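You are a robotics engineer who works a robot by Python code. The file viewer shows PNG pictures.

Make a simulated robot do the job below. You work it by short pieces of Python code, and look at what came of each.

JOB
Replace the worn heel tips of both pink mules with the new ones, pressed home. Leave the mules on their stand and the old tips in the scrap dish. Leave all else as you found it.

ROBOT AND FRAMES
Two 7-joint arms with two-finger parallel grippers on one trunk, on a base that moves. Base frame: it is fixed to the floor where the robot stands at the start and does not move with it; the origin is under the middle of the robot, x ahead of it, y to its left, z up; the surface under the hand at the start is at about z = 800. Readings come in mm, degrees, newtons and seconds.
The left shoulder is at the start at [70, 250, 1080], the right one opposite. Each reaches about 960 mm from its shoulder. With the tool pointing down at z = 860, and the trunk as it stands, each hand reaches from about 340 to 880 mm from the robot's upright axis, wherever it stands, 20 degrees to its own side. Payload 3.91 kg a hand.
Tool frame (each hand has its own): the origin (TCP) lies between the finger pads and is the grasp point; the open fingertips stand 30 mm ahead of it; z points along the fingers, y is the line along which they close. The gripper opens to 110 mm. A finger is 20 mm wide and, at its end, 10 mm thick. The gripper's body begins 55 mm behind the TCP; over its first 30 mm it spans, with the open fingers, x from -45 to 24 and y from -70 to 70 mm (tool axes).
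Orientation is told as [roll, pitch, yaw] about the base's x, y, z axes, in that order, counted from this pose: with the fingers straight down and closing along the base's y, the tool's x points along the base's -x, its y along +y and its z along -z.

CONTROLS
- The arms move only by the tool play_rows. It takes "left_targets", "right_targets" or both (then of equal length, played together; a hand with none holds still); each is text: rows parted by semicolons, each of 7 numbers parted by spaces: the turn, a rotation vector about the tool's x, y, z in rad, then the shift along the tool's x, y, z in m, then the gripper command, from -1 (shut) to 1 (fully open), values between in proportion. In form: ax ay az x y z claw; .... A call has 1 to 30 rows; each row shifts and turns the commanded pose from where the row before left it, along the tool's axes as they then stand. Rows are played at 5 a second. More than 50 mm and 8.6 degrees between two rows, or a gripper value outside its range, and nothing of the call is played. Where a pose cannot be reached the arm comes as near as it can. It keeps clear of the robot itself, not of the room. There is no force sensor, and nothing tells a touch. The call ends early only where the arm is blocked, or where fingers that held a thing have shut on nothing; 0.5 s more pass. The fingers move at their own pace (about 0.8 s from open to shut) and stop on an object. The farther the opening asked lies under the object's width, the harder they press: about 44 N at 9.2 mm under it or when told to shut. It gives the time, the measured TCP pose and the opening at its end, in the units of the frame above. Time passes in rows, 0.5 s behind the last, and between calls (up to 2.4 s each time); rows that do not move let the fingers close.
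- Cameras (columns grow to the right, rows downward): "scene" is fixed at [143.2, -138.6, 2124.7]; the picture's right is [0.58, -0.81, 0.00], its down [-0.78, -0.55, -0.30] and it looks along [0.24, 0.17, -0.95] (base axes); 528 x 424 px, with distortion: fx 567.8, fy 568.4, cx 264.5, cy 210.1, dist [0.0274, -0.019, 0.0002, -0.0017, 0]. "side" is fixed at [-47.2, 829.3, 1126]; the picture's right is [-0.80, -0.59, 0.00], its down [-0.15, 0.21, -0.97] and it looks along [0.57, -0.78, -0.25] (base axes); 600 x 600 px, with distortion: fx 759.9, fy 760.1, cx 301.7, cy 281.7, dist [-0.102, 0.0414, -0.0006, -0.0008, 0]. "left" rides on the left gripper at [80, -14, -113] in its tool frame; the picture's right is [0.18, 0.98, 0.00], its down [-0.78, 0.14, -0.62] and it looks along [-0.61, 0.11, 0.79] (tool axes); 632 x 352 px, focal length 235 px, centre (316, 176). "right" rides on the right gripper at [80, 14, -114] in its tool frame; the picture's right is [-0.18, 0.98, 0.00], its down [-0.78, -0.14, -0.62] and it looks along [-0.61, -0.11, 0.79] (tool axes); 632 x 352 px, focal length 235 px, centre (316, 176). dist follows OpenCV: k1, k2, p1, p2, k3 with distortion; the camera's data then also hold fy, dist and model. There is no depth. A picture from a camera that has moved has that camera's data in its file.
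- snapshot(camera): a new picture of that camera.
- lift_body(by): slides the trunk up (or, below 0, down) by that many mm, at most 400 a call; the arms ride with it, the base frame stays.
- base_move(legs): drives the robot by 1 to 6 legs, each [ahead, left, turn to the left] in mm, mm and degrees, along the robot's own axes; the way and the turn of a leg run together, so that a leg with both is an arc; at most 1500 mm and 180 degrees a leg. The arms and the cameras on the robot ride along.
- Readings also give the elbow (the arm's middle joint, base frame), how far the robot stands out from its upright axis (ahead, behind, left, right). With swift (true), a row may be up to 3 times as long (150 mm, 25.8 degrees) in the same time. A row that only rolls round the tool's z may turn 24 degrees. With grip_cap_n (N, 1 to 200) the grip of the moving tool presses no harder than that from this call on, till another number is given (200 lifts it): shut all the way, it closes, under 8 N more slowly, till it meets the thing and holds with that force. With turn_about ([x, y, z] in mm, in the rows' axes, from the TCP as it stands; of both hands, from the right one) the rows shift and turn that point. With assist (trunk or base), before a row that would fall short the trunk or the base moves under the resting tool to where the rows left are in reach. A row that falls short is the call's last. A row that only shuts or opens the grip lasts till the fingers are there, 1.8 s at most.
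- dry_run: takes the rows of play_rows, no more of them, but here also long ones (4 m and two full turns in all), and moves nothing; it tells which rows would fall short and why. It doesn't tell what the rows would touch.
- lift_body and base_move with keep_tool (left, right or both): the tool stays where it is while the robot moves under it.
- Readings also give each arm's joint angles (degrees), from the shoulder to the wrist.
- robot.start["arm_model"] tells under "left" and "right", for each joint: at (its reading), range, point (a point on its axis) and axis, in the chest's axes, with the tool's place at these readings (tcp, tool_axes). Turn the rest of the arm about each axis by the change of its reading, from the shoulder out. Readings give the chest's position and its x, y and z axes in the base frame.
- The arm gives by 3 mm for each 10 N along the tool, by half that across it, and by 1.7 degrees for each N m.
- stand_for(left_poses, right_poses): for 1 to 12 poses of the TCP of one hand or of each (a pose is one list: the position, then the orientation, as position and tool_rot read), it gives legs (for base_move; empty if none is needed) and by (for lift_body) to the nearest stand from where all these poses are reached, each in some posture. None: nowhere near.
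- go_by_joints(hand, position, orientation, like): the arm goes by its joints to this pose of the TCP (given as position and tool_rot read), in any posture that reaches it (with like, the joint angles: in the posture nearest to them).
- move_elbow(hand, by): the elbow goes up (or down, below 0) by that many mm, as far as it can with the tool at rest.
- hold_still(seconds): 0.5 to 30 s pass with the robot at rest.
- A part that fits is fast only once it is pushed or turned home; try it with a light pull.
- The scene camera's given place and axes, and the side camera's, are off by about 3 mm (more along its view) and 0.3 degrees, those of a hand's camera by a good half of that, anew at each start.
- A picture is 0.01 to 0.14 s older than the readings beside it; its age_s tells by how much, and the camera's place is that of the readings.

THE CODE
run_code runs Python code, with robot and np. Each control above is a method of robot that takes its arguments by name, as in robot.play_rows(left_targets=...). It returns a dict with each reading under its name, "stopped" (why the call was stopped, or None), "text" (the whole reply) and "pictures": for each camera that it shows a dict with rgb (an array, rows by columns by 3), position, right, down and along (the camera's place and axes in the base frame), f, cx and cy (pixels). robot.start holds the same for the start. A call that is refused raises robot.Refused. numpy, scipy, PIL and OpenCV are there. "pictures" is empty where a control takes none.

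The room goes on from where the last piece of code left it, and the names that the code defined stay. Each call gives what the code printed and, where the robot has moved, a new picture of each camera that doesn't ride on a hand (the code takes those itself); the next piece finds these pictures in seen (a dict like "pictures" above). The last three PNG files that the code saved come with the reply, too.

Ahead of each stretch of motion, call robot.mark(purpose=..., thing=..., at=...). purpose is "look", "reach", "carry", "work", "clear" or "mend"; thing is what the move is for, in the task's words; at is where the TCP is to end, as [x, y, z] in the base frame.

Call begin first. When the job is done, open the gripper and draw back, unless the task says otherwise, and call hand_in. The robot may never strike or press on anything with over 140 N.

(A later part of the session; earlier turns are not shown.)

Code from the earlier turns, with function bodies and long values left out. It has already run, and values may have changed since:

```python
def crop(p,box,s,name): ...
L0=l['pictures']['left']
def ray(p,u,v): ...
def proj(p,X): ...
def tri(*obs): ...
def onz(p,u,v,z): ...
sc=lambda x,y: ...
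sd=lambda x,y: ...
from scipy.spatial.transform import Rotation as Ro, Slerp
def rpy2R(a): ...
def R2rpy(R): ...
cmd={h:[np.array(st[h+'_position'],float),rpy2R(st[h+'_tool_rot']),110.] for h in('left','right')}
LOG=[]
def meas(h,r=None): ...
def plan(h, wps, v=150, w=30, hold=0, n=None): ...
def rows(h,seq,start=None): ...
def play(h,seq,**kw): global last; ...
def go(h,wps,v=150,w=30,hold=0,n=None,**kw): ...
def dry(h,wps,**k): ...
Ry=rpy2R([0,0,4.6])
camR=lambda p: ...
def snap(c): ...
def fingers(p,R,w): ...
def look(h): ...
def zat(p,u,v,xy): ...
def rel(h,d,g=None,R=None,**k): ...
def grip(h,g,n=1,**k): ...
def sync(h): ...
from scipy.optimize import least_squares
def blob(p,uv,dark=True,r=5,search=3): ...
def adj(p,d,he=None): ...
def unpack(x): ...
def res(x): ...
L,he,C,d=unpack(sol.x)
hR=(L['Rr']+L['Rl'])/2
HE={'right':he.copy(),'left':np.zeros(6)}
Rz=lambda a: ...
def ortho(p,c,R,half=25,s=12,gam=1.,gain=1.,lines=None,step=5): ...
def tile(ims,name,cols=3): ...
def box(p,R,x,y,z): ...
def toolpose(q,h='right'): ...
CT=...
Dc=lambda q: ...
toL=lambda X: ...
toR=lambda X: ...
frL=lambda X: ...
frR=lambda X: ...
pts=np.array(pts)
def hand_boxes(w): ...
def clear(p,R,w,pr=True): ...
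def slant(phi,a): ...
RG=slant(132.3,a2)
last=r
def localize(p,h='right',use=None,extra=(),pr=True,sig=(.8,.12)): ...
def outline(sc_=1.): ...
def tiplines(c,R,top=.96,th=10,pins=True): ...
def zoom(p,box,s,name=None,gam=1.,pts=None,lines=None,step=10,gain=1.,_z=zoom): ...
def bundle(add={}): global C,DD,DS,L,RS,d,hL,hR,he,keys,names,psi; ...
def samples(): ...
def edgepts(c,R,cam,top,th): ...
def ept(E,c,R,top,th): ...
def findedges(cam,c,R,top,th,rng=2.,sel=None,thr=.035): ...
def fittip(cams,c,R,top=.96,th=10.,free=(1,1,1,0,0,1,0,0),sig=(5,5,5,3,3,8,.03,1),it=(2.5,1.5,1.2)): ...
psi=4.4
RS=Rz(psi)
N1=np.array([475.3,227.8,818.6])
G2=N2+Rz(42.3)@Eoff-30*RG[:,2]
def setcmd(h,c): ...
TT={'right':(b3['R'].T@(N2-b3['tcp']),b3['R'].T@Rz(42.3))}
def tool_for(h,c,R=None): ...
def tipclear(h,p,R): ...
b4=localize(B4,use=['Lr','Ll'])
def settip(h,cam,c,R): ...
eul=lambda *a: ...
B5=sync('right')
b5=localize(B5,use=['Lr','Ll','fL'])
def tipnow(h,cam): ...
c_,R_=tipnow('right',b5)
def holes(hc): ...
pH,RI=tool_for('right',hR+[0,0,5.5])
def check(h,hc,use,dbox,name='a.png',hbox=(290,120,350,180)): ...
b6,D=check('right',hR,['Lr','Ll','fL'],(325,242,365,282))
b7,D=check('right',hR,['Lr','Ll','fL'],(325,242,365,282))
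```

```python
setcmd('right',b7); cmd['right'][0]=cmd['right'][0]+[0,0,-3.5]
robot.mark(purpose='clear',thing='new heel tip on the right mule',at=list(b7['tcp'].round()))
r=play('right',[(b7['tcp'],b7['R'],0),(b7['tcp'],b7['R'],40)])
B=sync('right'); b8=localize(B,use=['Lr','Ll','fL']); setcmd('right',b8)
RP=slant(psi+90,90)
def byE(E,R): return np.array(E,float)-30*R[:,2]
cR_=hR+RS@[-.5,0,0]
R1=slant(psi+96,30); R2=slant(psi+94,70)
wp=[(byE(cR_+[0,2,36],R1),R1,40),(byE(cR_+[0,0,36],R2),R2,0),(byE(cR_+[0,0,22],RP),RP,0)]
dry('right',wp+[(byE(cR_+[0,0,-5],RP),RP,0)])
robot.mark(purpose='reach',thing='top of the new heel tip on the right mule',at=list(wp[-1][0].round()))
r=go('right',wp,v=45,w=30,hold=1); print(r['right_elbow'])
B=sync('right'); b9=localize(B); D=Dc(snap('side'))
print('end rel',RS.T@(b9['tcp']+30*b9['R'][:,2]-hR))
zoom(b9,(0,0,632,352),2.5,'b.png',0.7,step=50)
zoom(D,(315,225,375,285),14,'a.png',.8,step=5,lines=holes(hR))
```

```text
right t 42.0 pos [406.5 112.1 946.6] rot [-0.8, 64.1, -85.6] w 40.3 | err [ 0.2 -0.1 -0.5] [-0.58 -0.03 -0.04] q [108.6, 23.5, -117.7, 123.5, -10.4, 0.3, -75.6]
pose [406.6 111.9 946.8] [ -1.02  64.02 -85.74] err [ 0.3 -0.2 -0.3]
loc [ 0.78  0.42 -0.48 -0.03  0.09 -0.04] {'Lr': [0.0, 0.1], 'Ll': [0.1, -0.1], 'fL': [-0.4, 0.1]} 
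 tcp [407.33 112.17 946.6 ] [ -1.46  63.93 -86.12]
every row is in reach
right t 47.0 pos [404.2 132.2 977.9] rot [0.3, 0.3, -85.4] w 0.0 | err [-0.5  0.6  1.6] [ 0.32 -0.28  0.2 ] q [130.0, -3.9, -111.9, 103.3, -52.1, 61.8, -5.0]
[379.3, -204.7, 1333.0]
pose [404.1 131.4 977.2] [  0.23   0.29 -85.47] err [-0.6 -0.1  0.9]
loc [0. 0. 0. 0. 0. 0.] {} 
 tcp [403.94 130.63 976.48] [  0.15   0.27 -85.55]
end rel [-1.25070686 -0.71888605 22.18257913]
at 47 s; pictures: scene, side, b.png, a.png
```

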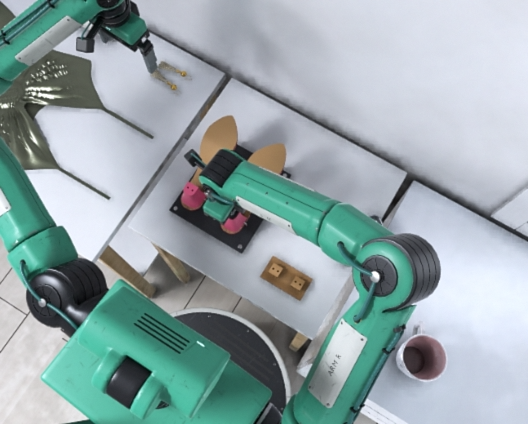

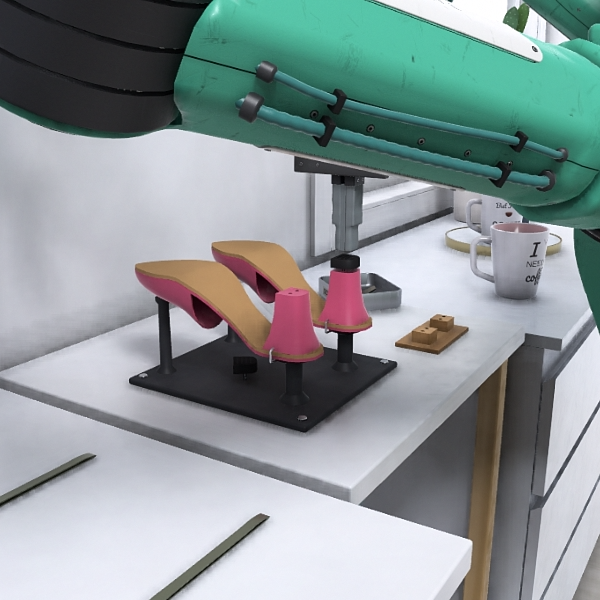

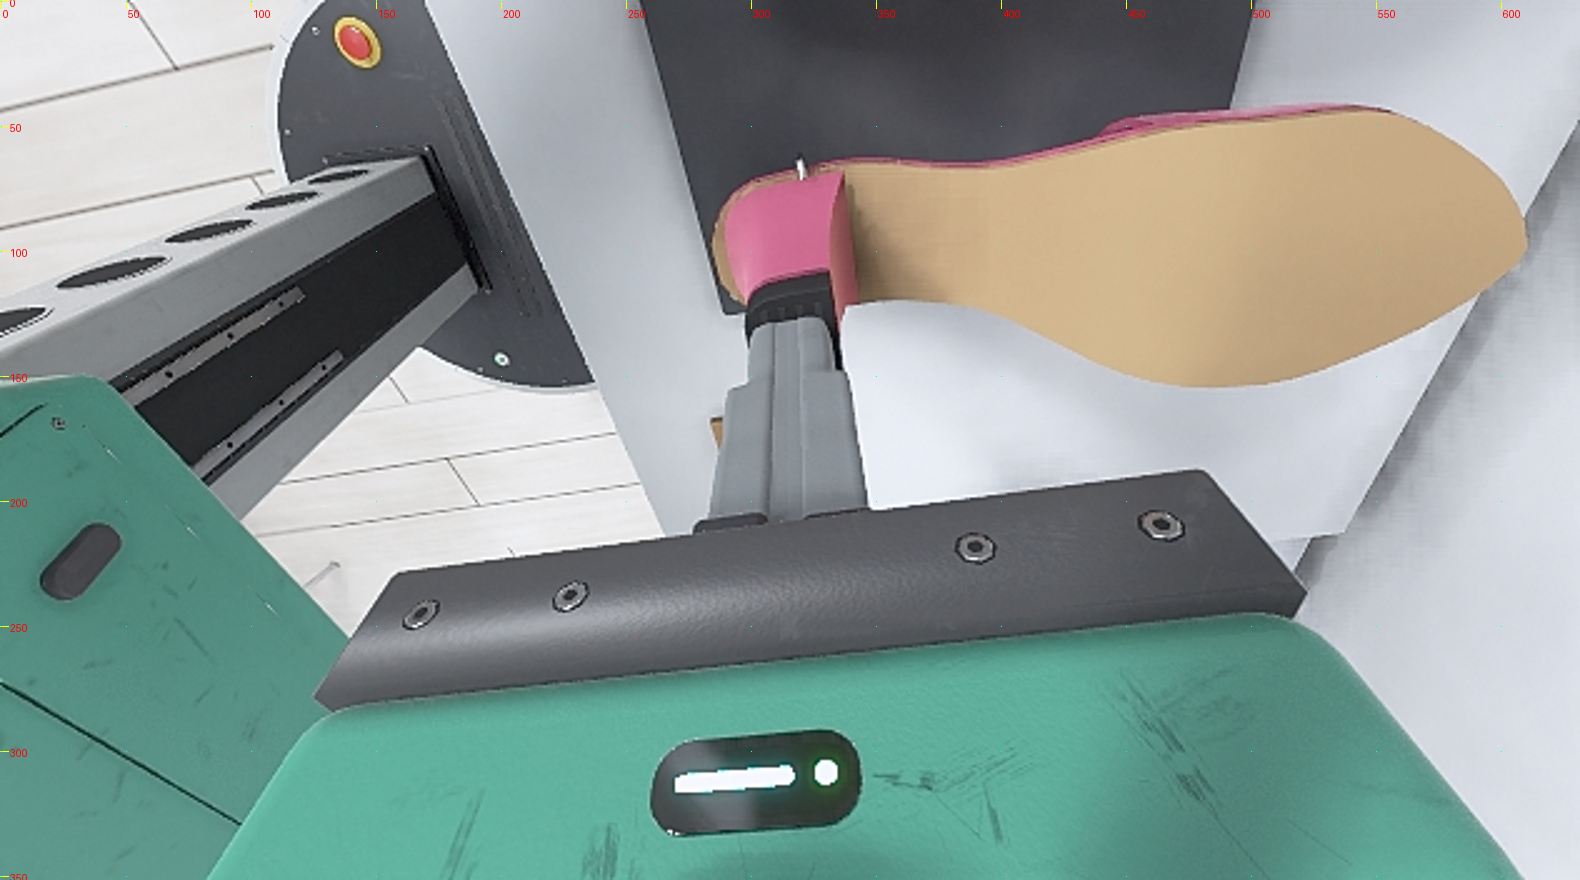

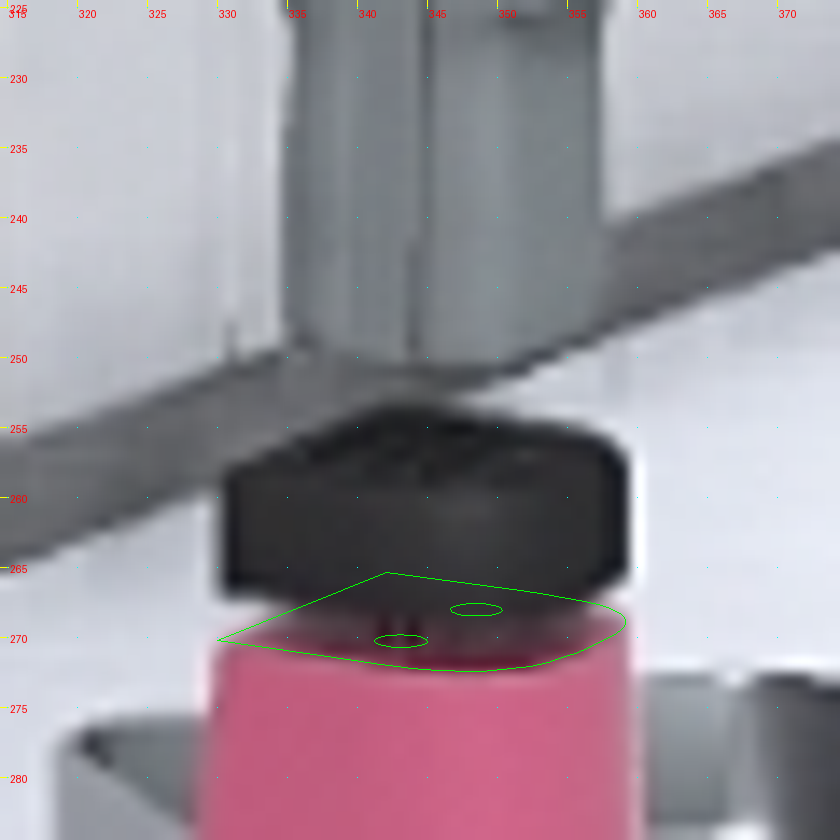

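```python
setcmd('right',b9)
robot.mark(purpose='work',thing='press the new heel tip home on the right mule',at=[405,131,965])
PRESS=byE(hR+RS@[-.2,0,-1.5],RP)
r=go('right',[(byE(hR+RS@[-.2,0,15],RP),RP,0),(PRESS,RP,0)],v=15,hold=2)
B=snap('right'); b10=localize(B); D=Dc(snap('side'))
print('end rel',RS.T@(b10['tcp']+30*b10['R'][:,2]-hR))
tile([zoom(D,(315,225,375,285),13,None,.8,step=5),zoom(b10,(285,100,345,160),13,None,.7)],'a.png')
```

```text
right t 49.5 pos [404.  131.5 965.9] rot [0.4, -0.1, -85.6] w 0.0 | err [-1.  -0.1 13.1] [-0.07 -0.41  0.  ] q [129.6, -5.1, -113.5, 103.2, -52.5, 60.3, -4.9]
loc [0. 0. 0. 0. 0. 0.] {} 
 tcp [404.18 131.44 964.6 ] [  0.31  -0.2  -85.65]
end rel [-0.86695294 -0.17527935 10.30216845]
at 50 s; pictures: scene, side, a.png
```

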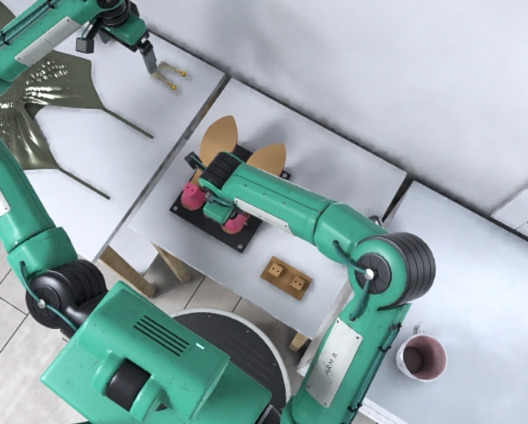

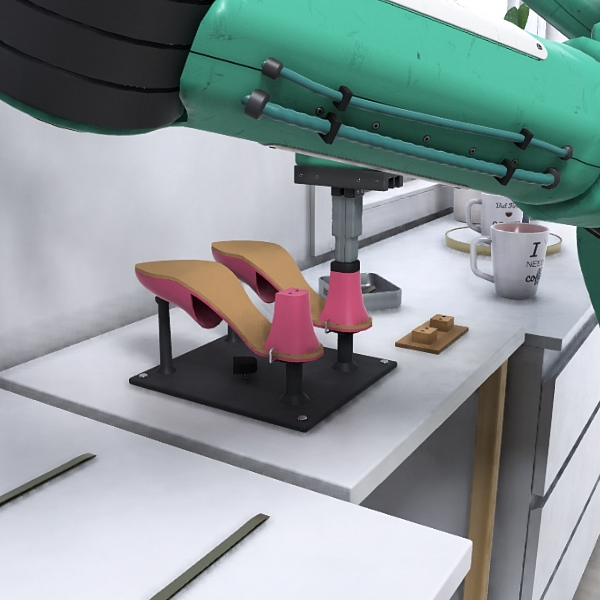

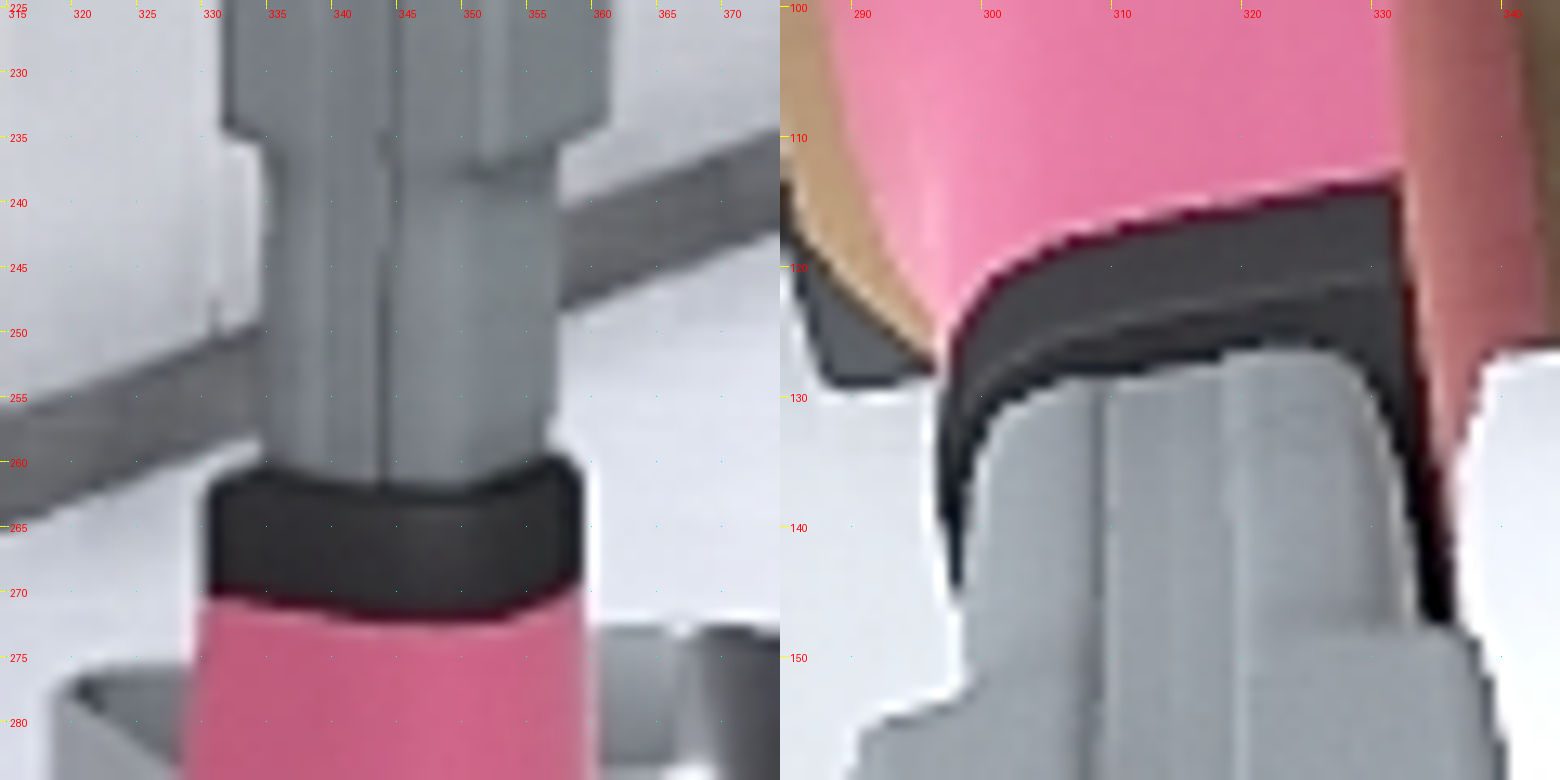

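```python
Dhome=D
robot.mark(purpose='work',thing='light pull on the new heel tip of the right mule',at=[405,131,959])
r=go('right',[(byE(hR+RS@[-.4,0,15],RP),RP,0)],v=30)
r=grip('right',38)
s=plan('right',[(byE(hR+RS@[-.4,0,2.5],RP),RP,38)],v=25,hold=1)
r=play('right',s+[(s[-1][0],s[-1][1],20)])
Ba=localize(snap('right')); Da=Dc(snap('side')); print('end rel',RS.T@(Ba['tcp']+30*Ba['R'][:,2]-hR))
r=go('right',[(cmd['right'][0]+[0,0,3],None,None)],v=8,hold=1)
Bb=localize(snap('right')); D=Dc(snap('side')); print('end rel',RS.T@(Bb['tcp']+30*Bb['R'][:,2]-hR))
tile([zoom(Da,(315,225,375,285),11,None,.8,step=5),zoom(Ba,(285,100,355,170),9,None,.7),zoom(D,(315,225,375,285),11,None,.8,step=5),zoom(Bb,(285,100,355,170),9,None,.7)],'a.png',2)
```

```text
right t 50.8 pos [404.4 133.6 970.4] rot [0.3, -0.1, -85.5] w 0.0 | err [-0.4  2.   1.1] [-0.08 -0.31  0.1 ] q [130.1, -4.5, -112.9, 103.5, -52.2, 61.0, -5.0]
right t 51.4 pos [404.1 133.8 970.2] rot [0.3, -0.1, -85.5] w 38.0 | err [-0.7  2.2  0.9] [-0.08 -0.31  0.1 ] q [130.0, -4.6, -112.8, 103.4, -52.1, 61.0, -5.0]
right t 53.0 pos [403.4 132.  958.1] rot [0.1, -0.2, -85.5] w 25.2 | err [-1.4  0.4  1.3] [-0.19 -0.12  0.1 ] q [129.0, -5.2, -113.7, 103.6, -53.0, 59.9, -4.5]
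loc [ 0.26  0.15 -0.21  0.04 -0.03  0.02] {'h3': [0.0, -0.1], 'h4': [-0.0, 0.1]} 
 tcp [404.45 132.12 957.54] [  0.03  -0.25 -85.54]
end rel [-0.70103972  0.45341859  3.24003519]
right t 53.9 pos [403.4 132.  958.1] rot [0.1, -0.2, -85.5] w 25.2 | err [-1.4  0.4 -1.7] [-0.19 -0.12  0.1 ] q [129.1, -5.2, -113.7, 103.6, -53.0, 60.0, -4.4]
loc [ 0.31  0.11 -0.19  0.03 -0.03  0.02] {'h3': [-0.0, -0.2], 'h4': [0.0, 0.1]} 
 tcp [404.49 132.03 957.59] [  0.02  -0.28 -85.54]
end rel [-0.66118245  0.34739734  3.29206905]
at 54 s; pictures: scene, side, a.png
```

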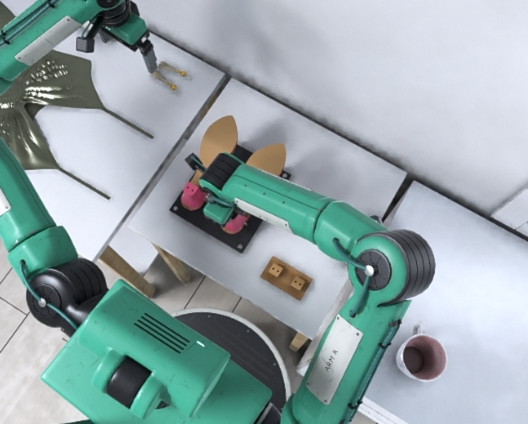

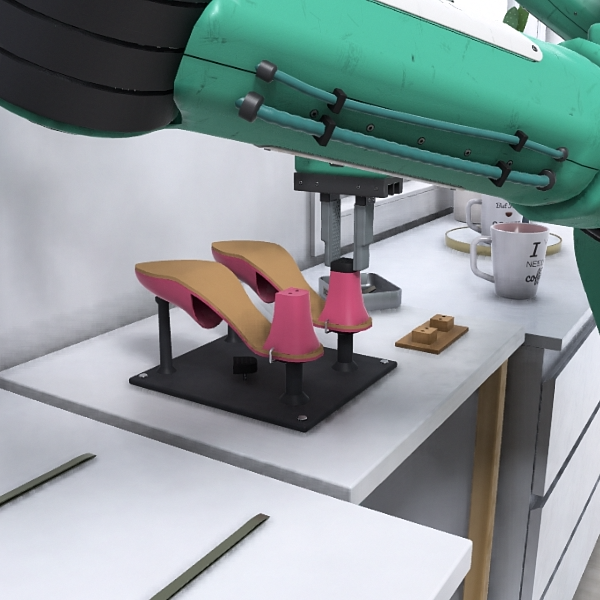

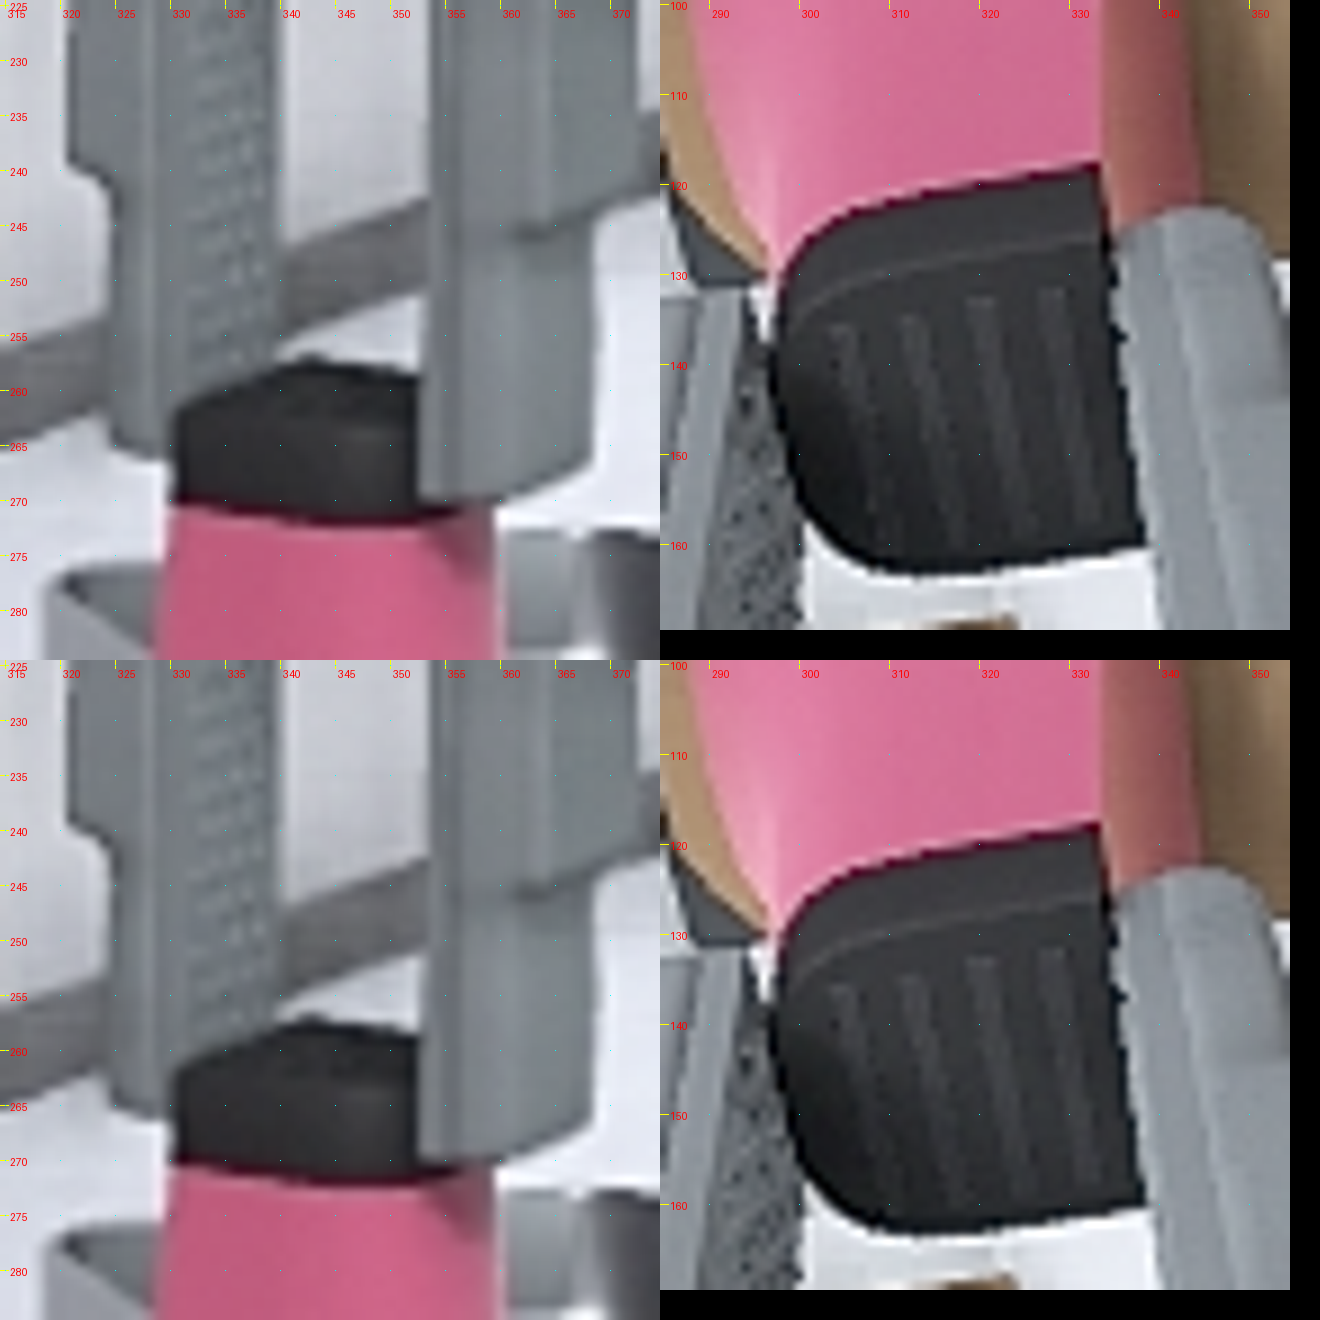

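```python
AM=robot.start['arm_model']
def fk(h,q):
    m=AM[h]; R=np.eye(3); t=np.zeros(3); P_=[];A_=[]
    for i in range(7):
        p=R@m['point'][i]+t; a=R@m['axis'][i]; P_.append(p);A_.append(a)
        Q=Ro.from_rotvec(a*np.radians(q[i]-m['at'][i])).as_matrix(); t=Q@(t-p)+p; R=Q@R
    c=np.array([3.6,1.7,1080]); return R@m['tcp']+t+c,R@np.array(m['tool_axes']).T,np.array(P_)+c,np.array(A_)
def simik(h,q,seq):
    q=np.array(q,float); out=[]
    for p,R,g in seq:
        for k in range(12):
            pp,RR,P_,A_=fk(h,q); e=np.r_[(p-pp)/1000,Ro.from_matrix(R@RR.T).as_rotvec()]
            J=np.vstack([np.cross(A_,pp-P_).T/1000,A_.T]); q=q+np.degrees(J.T@np.linalg.solve(J@J.T+1e-4*np.eye(6),e*.4))
        out.append((q.round(),fk(h,q)[2][3].round()))
    return out
sv=[x.copy() if hasattr(x,'copy') else x for x in cmd['right']]
cmd['right']=[np.array([530.7,-139.4,844.6]),Ry,42]
print('check on earlier move',simik('right',[86.9,38.9,-92.8,110.7,-93.8,86.2,-112.9],plan('right',[([531,-136,885],None,36),([500,-10,895],Slerp([0,1],Ro.from_matrix(np.array([Ry,RG])))(.75).as_matrix(),36),(G2-42*RG[:,2],RG,36)]))[-1])
cmd['right']=sv
ph1=psi-90-6; a1=20; RG1=slant(ph1,a1)
o=(np.c_[outline(),np.zeros(44)]@Rz(42.3).T)@Rz(ph1); i,j=o[:,1].argmax(),o[:,1].argmin(); print(o[i],o[j])
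E1=np.array([(o[i,0]+o[j,0])/2+10.4,(o[i,1]+o[j,1])/2,4.4]); G1=N1+Rz(ph1)@E1-30*RG1[:,2]; print(E1,G1); clear(G1,RG1,46)
La=sync('left')
wpL=[(G1-85*RG1[:,2]+[0,25,45],Slerp([0,1],Ro.from_matrix(np.array([cmd['left'][1],RG1])))(.92).as_matrix(),50),(G1-70*RG1[:,2],RG1,45)]
s=plan('left',wpL,v=130,w=32)
for x in simik('left',last['left_joint angles'],s)[::3]: print(x)
dry('left',wpL+[(G1,RG1,45)])
print('earrings',onz(L0,330,122,801),'roller',onz(L0,445,147,820),len(s))
```

```text
check on earlier move (array([ 68.,  24., -82.,  93., -47.,  67., -79.]), array([ 418., -395.,  945.]))
[ 1.3481376  18.64517431  0.        ] [ -0.4063431  -15.36208501   0.        ]
[10.87089725  1.64154465  4.4       ] [477.42450411 245.06729399 833.2606043 ]
{'tip+': (24.7, 814), 'fin+': (12.7, 822), 'car+': (18.0, 838), 'tip-': (22.6, 814), 'fin-': (13.8, 822), 'car-': (18.6, 838), 'body': (12.3, 830), 'bodydoc': (12.3, 810), 'wrist': (34.5, 831), 'cam': (17.2, 917)}
pose [ 517.6  462.7 1136.7] [-0.09  0.35  0.04] err [ 0.3  1.  -0.6]
(array([ 120.,   67.,  -92.,   94.,  105., -115.,   30.]), array([ 218.,  612., 1168.]))
(array([ 118.,   68.,  -93.,   93.,  111., -115.,   38.]), array([ 216.,  614., 1160.]))
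(array([ 114.,   71.,  -95.,   92.,  121., -111.,   51.]), array([ 208.,  621., 1143.]))
(array([ 110.,   74.,  -97.,   93.,  131., -104.,   63.]), array([ 194.,  628., 1124.]))
(array([ 104.,   77., -100.,   96.,  140.,  -93.,   72.]), array([ 178.,  635., 1105.]))
(array([  97.,   79., -104.,  100.,  149.,  -80.,   78.]), array([ 164.,  639., 1089.]))
(array([  90.,   79., -108.,  103.,  158.,  -66.,   78.]), array([ 162.,  640., 1076.]))
(array([  86.,   77., -109.,  104.,  162.,  -59.,   75.]), array([ 175.,  636., 1067.]))
every row is in reach
earrings [637.5 514.  801. ] roller [640.7 763.  820. ] 23
at 54 s; pictures: scene, side
```

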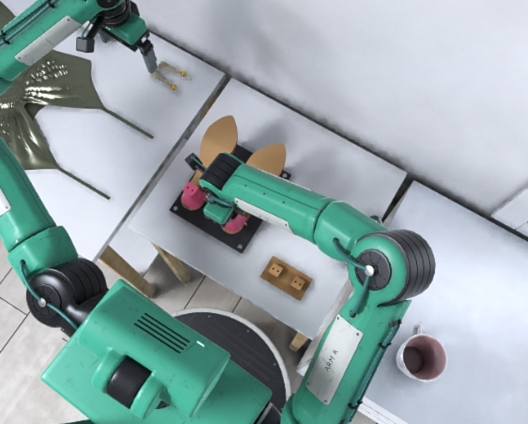

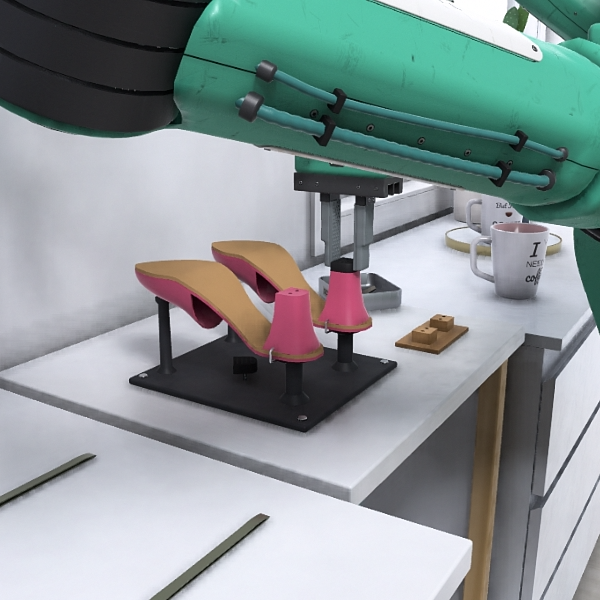

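```python
def play2(sl,sr,**kw):
    global last
    r=robot.play_rows(left_targets=rows('left',sl),right_targets=rows('right',sr),**kw); last=r; LOG.append(r)
    if r['stopped']: print('STOPPED',r['text'])
    for h,s in(('left',sl),('right',sr)):
        cmd[h]=[s[-1][0].copy(),s[-1][1].copy(),float(s[-1][2])]
        print(h,r[h+'_position'],r[h+'_tool_rot'],r[h+'_width'],r[h+'_joint angles'],r[h+'_elbow'])
    return r
robot.mark(purpose='clear',thing='new heel tip on the right mule',at=[405,132,958])
p=cmd['right'][0]+[0,0,-2]
r=play('right',[(p,RP,40)]*2)
RW=slant(psi+90,27)
wpR=[(p+[0,0,25],None,None),([388,98,992],RW,None)]
sr=plan('right',wpR,n=17,hold=8); sl=plan('left',wpL,n=24,hold=1)
print(simik('right',r['right_joint angles'],sr)[-1],r['right_width'])
assert r['right_width']>35
robot.mark(purpose='reach',thing='new heel tip under the left mule',at=list(G1.round()))
r=play2(sl,sr)
W1=sync('right'); w1=localize(W1,use=['Lr','Ll','fL','sL']); M1=sync('left')
zoom(w1,(0,0,632,352),2.5,'a.png',0.7,step=50)
zoom(M1,(0,0,632,352),2.5,'b.png',0.7,step=50,pts=np.array(list(L.values())))
```

```text
right t 54.6 pos [404.6 133.7 958.2] rot [0.0, -0.3, -85.5] w 40.5 | err [-0.2  2.1  0.4] [-0.3  -0.02  0.1 ] q [129.1, -5.2, -113.6, 103.4, -52.9, 60.2, -4.5]
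(array([ 115.,   26., -116.,  128.,  -74.,    3.,   -6.]), array([ 406., -410., 1228.])) 40.5
left [478.9, 309.7, 858.1] [-0.3, 70.0, 88.2] 45.4 [86.4, 77.7, -109.8, 105.4, 162.3, -57.6, 75.5] [172.0, 637.0, 1065.6]
right [386.4, 100.6, 992.7] [0.6, 62.6, -84.9] 40.5 [118.9, 24.2, -119.2, 128.3, -85.5, -0.9, 7.3] [401.6, -397.5, 1251.1]
pose [386.7 100.4 992.5] [  0.36  62.58 -85.13] err [-1.3  2.4  0.5]
loc [ 0.84  0.18 -0.56 -0.03  0.06 -0.02] {'Lr': [0.1, 0.1], 'Ll': [0.0, -0.1], 'fL': [-0.6, 0.1]} 
 tcp [387.65 100.4  991.67] [ -0.01  62.54 -85.49]
pose [479.4 309.8 857.9] [-0.27 70.15 88.24] err [ 0.1 -1.   0.7]
at 61 s; pictures: scene, side, a.png, b.png
```

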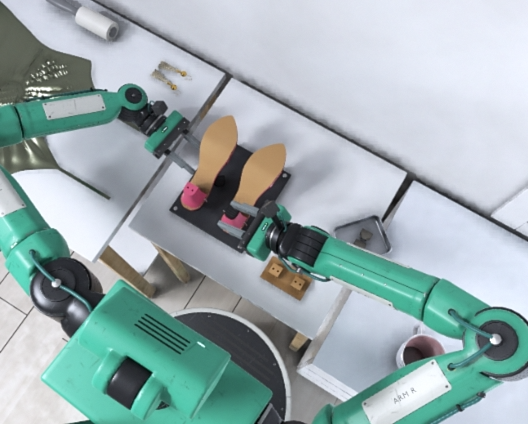

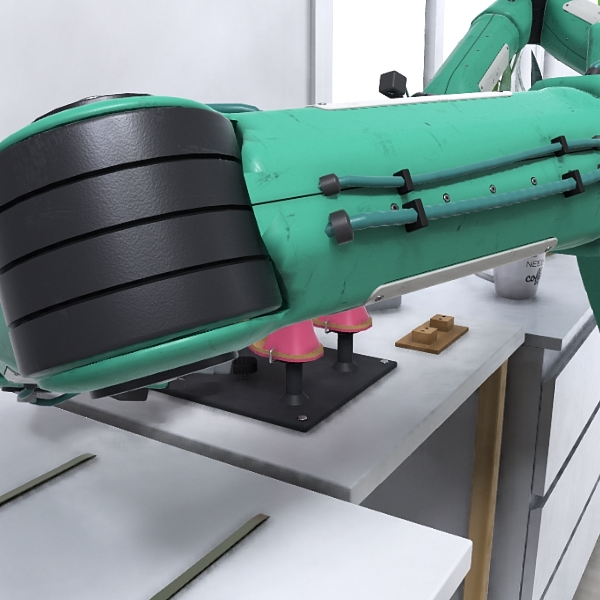

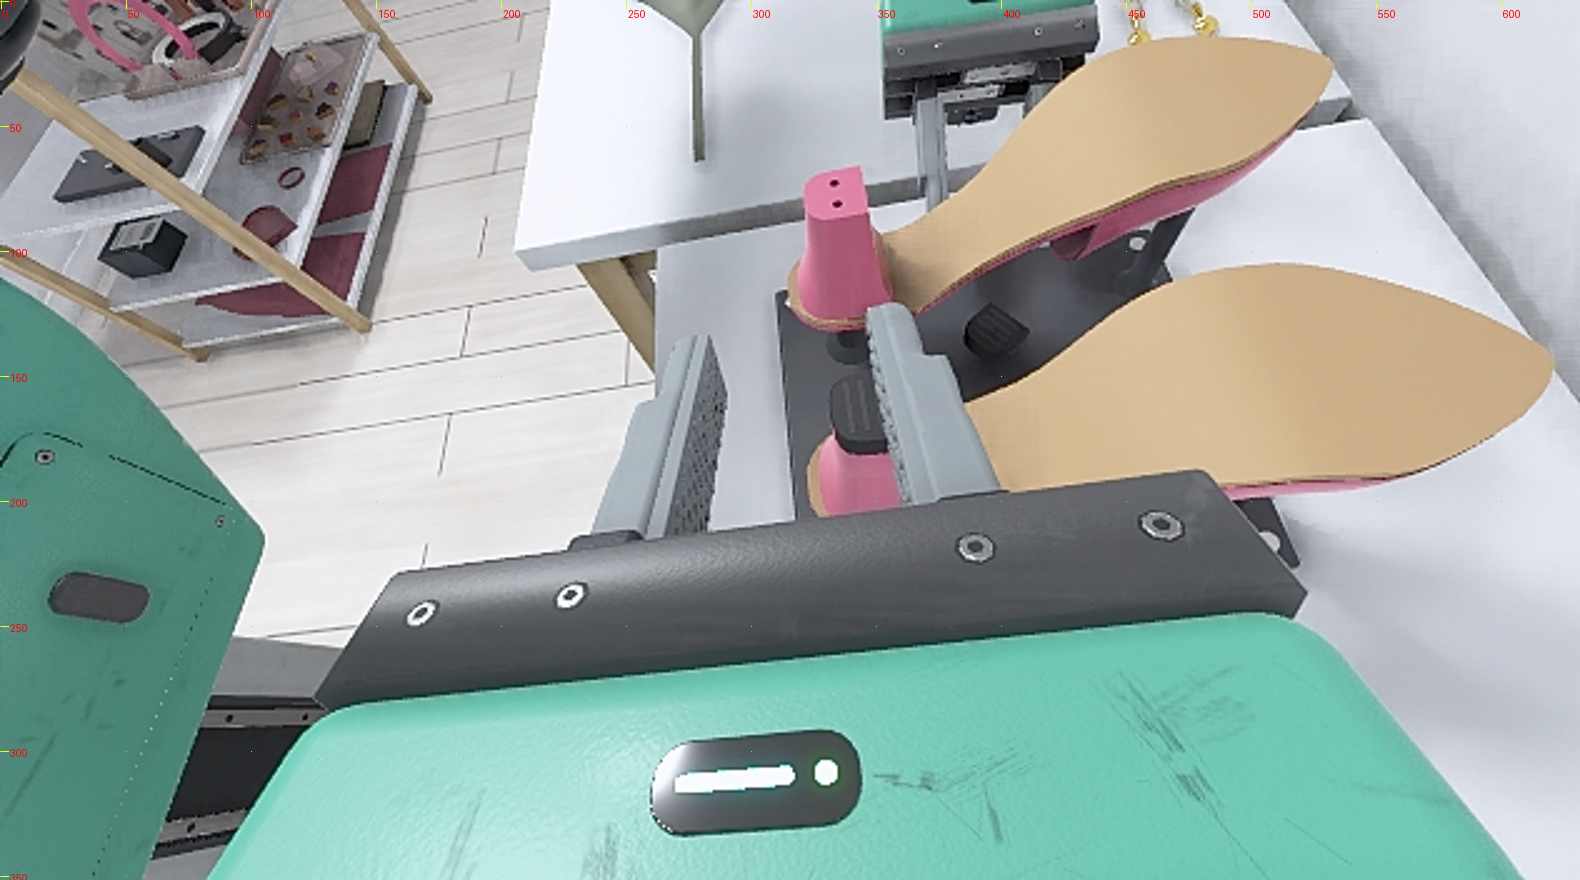

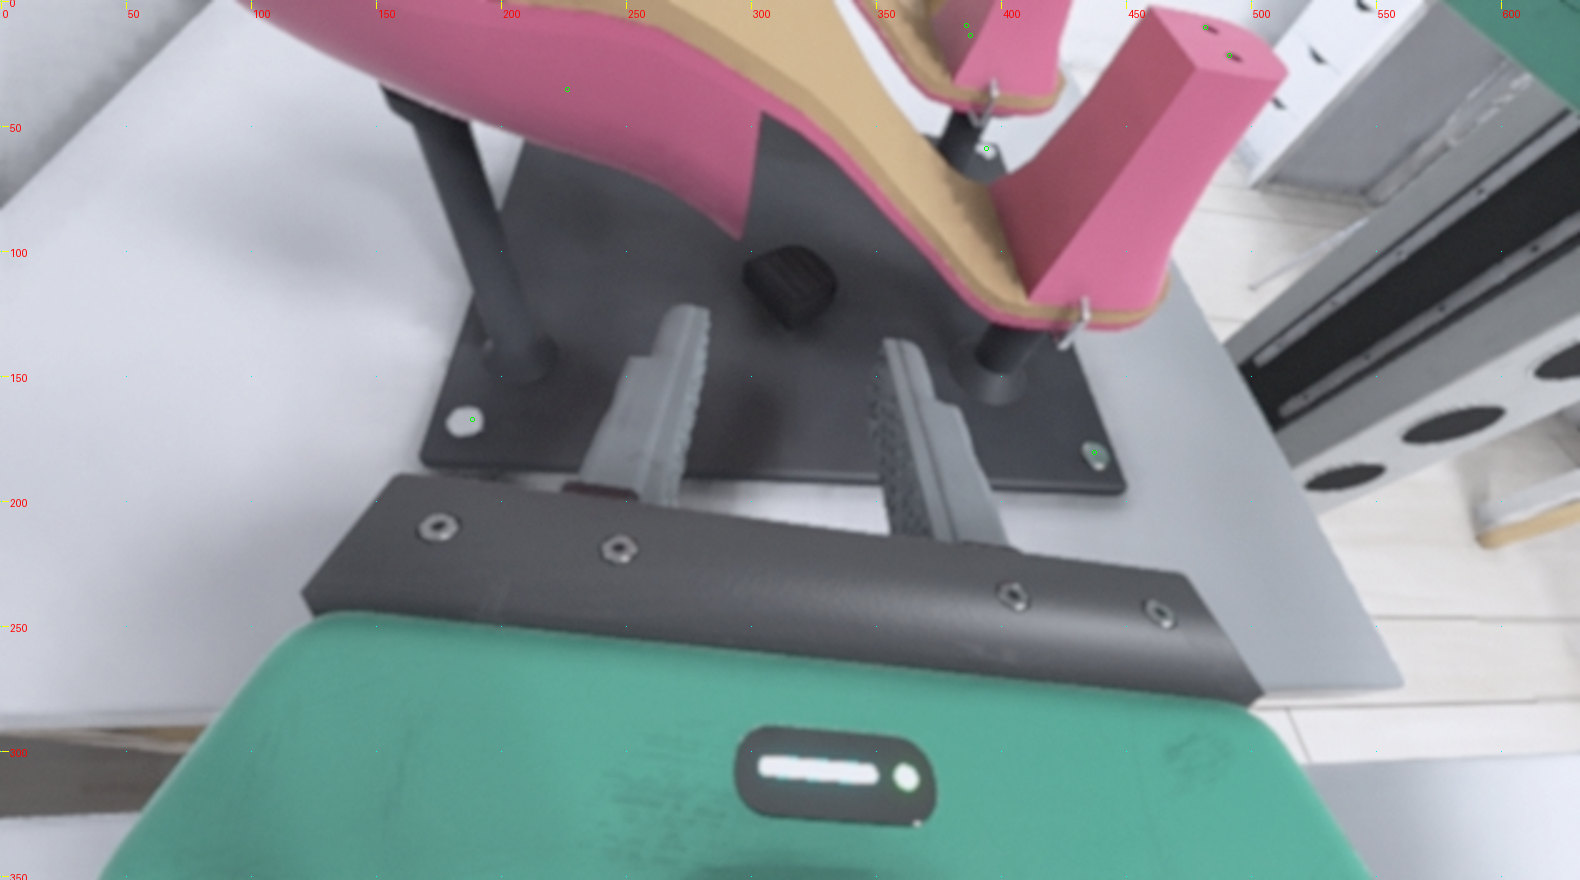

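```python
c0L=dict(CT['left'])
def onx(c,uv,x):
    o,d_=ray(c,*uv); return o+d_*(x-o[0])/d_[0]
bodyR=[(168,245),(227.7,238),(389.7,218.7),(464,209.7),(125,278),(159,228.5),(481.5,187),(523,237)]
BX=[onx(CT['right'],uv,23) for uv in bodyR]; print(np.round(BX,1))
tile([zoom(M1,b,10,None,.8,step=5) for b in[(255,110,295,150),(335,125,375,165),(470,0,510,40),(165,150,205,190),(420,165,460,205),(375,40,415,80),(155,190,195,230),(228,200,268,240),(385,218,425,258),(445,225,485,265),(110,215,150,255),(480,255,520,295)]],'a.png',4)
tile([zoom(W1,b,10,None,.8,step=5) for b in[(148,222,188,262),(208,218,248,258),(370,200,410,240),(445,185,485,225),(110,255,150,295),(495,215,535,255)]],'b.png',3)
```

```text
[[ 23.  -46.4 -64.1]
 [ 23.  -25.6 -64.1]
 [ 23.   25.5 -64.2]
 [ 23.   46.5 -64.1]
 [ 23.  -54.8 -74.6]
 [ 23.  -54.3 -56. ]
 [ 23.   55.6 -56. ]
 [ 23.   55.3 -74.9]]
at 61 s; pictures: a.png, b.png
```

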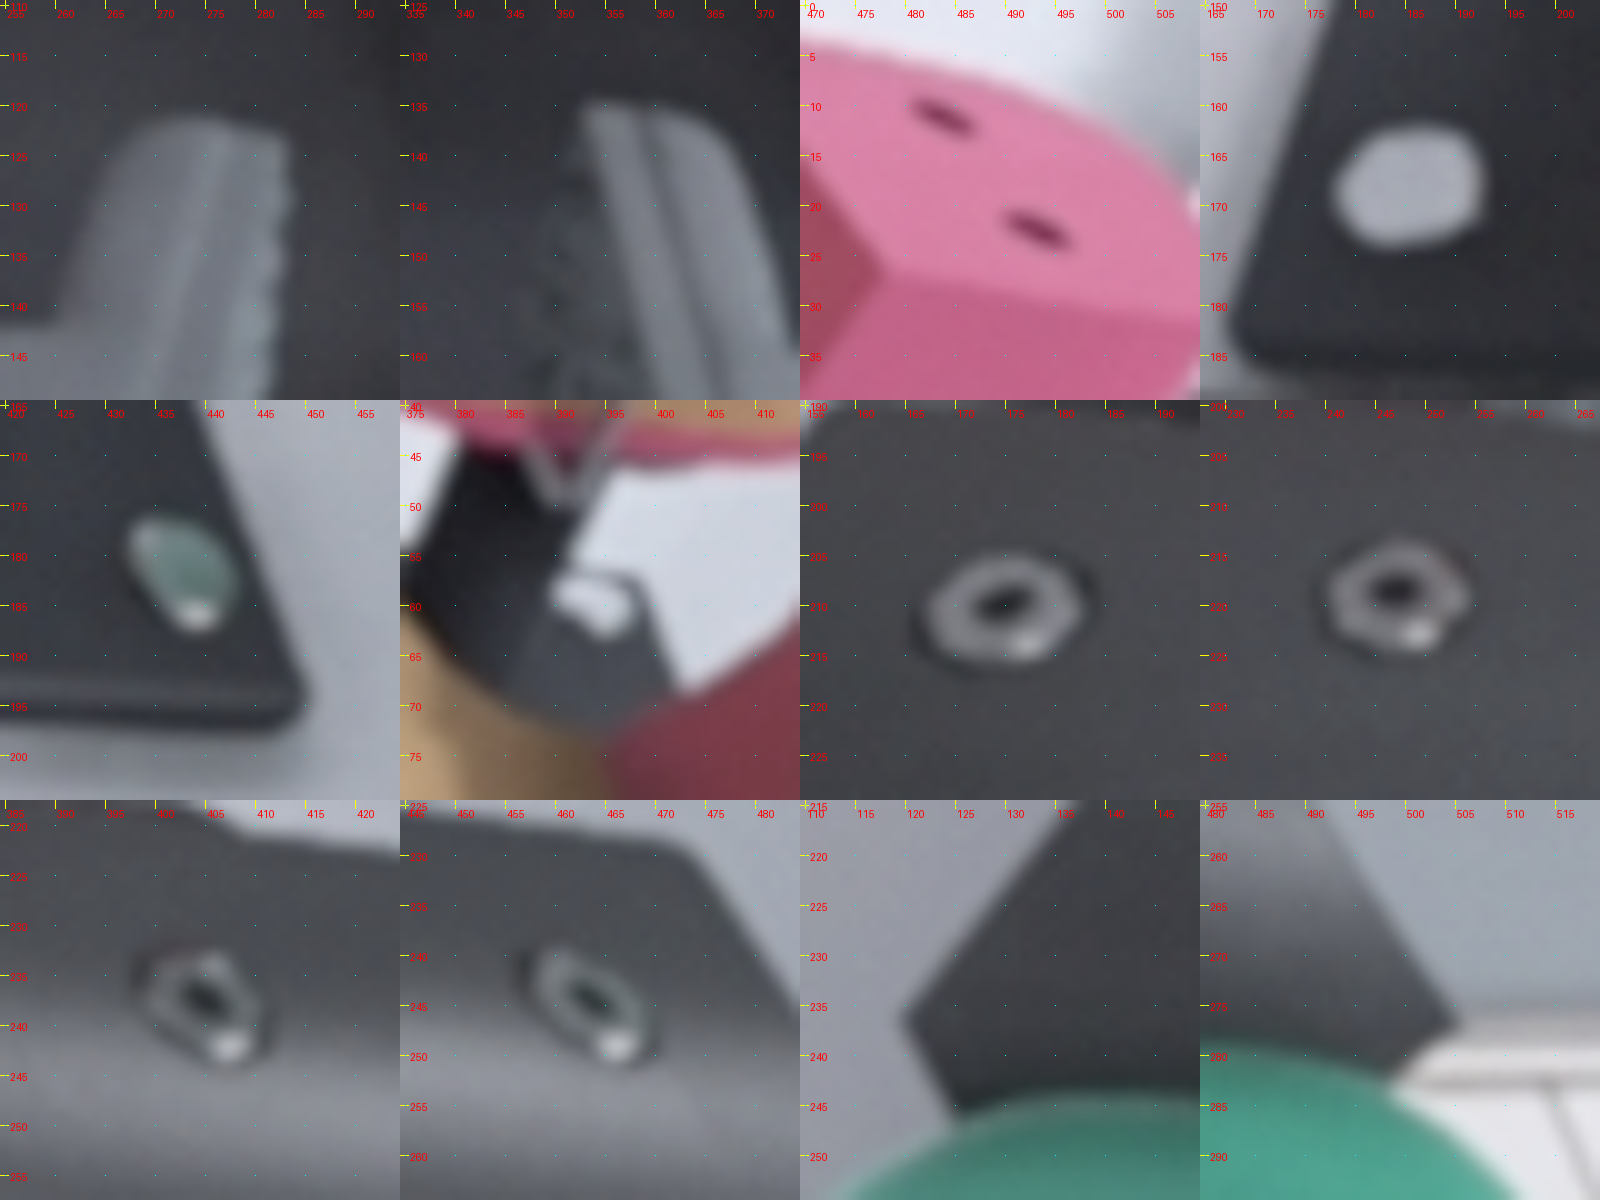

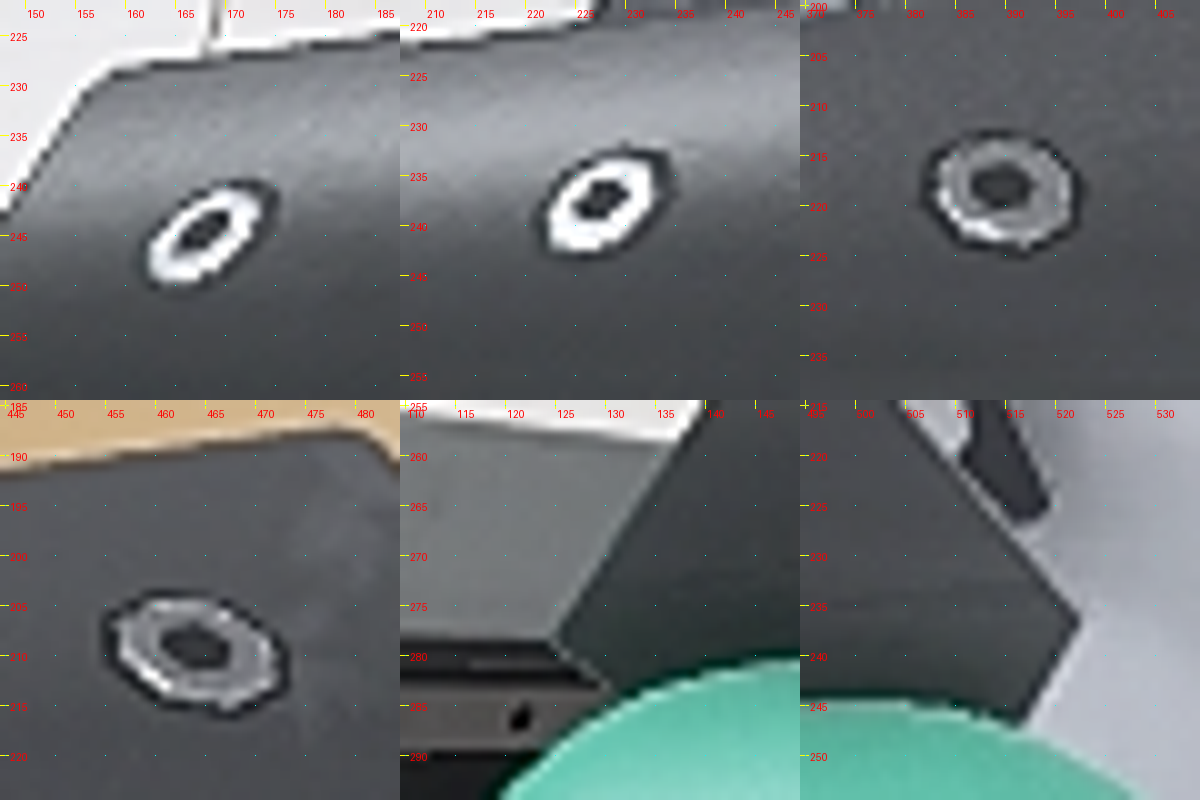

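```python
bodyR=[(167.9,244.5),(227.6,237.4),(389.6,218.3),(464,209.1),(124.7,278.3),(522.6,236.6)]
bodyL=[(175,209.8),(247.2,218.6),(404.8,237.4),(463.5,244.3),(119.6,236.3),(505.6,277.2)]
FOL=[(onx(CT['right'],a,23),b,.3) for a,b in zip(bodyR,bodyL)]+[([10,-23.1,30],(283.3,123.2),.7),([10,23.1,30],(352.8,134.7),.7),([10,-55.4,30],(232,115.5),1.),([10,55.4,30],(397,144),1.)]
ob=[('Lr',(483.8,11.3),.2),('Ll',(493.3,22.4),.2),('fL',(185.4,168),.8),('sL',(438,181.7),.5),('sR',(393.8,60),.5)]
def rs(x):
    c=adj(c0L,np.zeros(6),x[:6]); m=adj(M1,x[6:],x[:6]); r=list(x[:6]/[2,2,2,.25,.25,.25])+list(x[6:]/[1.2,1.2,1.2,.15,.15,.15])
    for X,uv,s in FOL: r+=list((proj(c,X)[0]-uv)/s)
    for n,uv,s in ob: r+=list((proj(m,L[n])[0]-uv)/s)
    return np.array(r)
s=least_squares(rs,np.zeros(12),loss='soft_l1'); print(s.x.round(2),s.fun.round(1))
HE['left']=s.x[:6].copy(); CT['left']=adj(c0L,np.zeros(6),HE['left'])
m1=localize(M1,'left',use=[],extra=[(n,L[n],np.array(uv),sg) for n,uv,sg in ob],sig=(1.2,.15))
f=fittip([(m1,None),(w1,None),(Dc(snap('side')),lambda p,u:u[1]>360)],N1,Rz(42.3),.96,10.5)
fm=fittip([(m1,None)],f[0],f[1],.96,10.5,free=(1,1,0,0,0,1,0,0))
tile([zoom(m1,(285,85,345,145),11,None,.6,lines=tiplines(*f)),zoom(w1,(370,100,430,160),11,None,.6,lines=tiplines(*f))],'a.png')
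zoom(m1,(240,0,500,200),5,'b.png',.7,pts=frL(pts[(pts[:,1]>20)&(pts[:,0]<120)][::7]),step=20)
```

```text
[-1.43 -0.57  0.57  0.2   0.44 -0.12 -0.24 -0.41 -1.06  0.02  0.    0.01] [-0.7 -0.3  0.3  0.8  1.7 -0.5 -0.2 -0.3 -0.9  0.1  0.   0.1 -0.9 -0.7 -0.7 -0.9 -0.   0.5 -1.5 -0.1  3.4  1.3  2.1  0.2  0.2 -0.  -1.6  0.1  0.8 -0.9 -0.3 -1.6 -0.4 -0.3  0.4  0.2  1.5 -0.1 -0.5
  0.4 -0.2  0.1]
loc [-0.24 -0.41 -1.06  0.02  0.    0.01] {'Lr': [-0.1, -0.1], 'Ll': [0.1, 0.0], 'fL': [1.2, -0.0], 'sL': [-0.3, 0.2], 'sR': [-0.1, 0.0]} 
 tcp [479.65 309.53 856.71] [-0.22 70.29 88.3 ]
tip [475.37 228.01 818.73] [ 0.    0.   40.54] top 0.96 th 10.5 n [55, 59, 33] med 0.1
tip [475.32 228.17 818.73] [ 0.    0.   40.82] top 0.96 th 10.5 n [55] med 0.12
at 61 s; pictures: a.png, b.png
```

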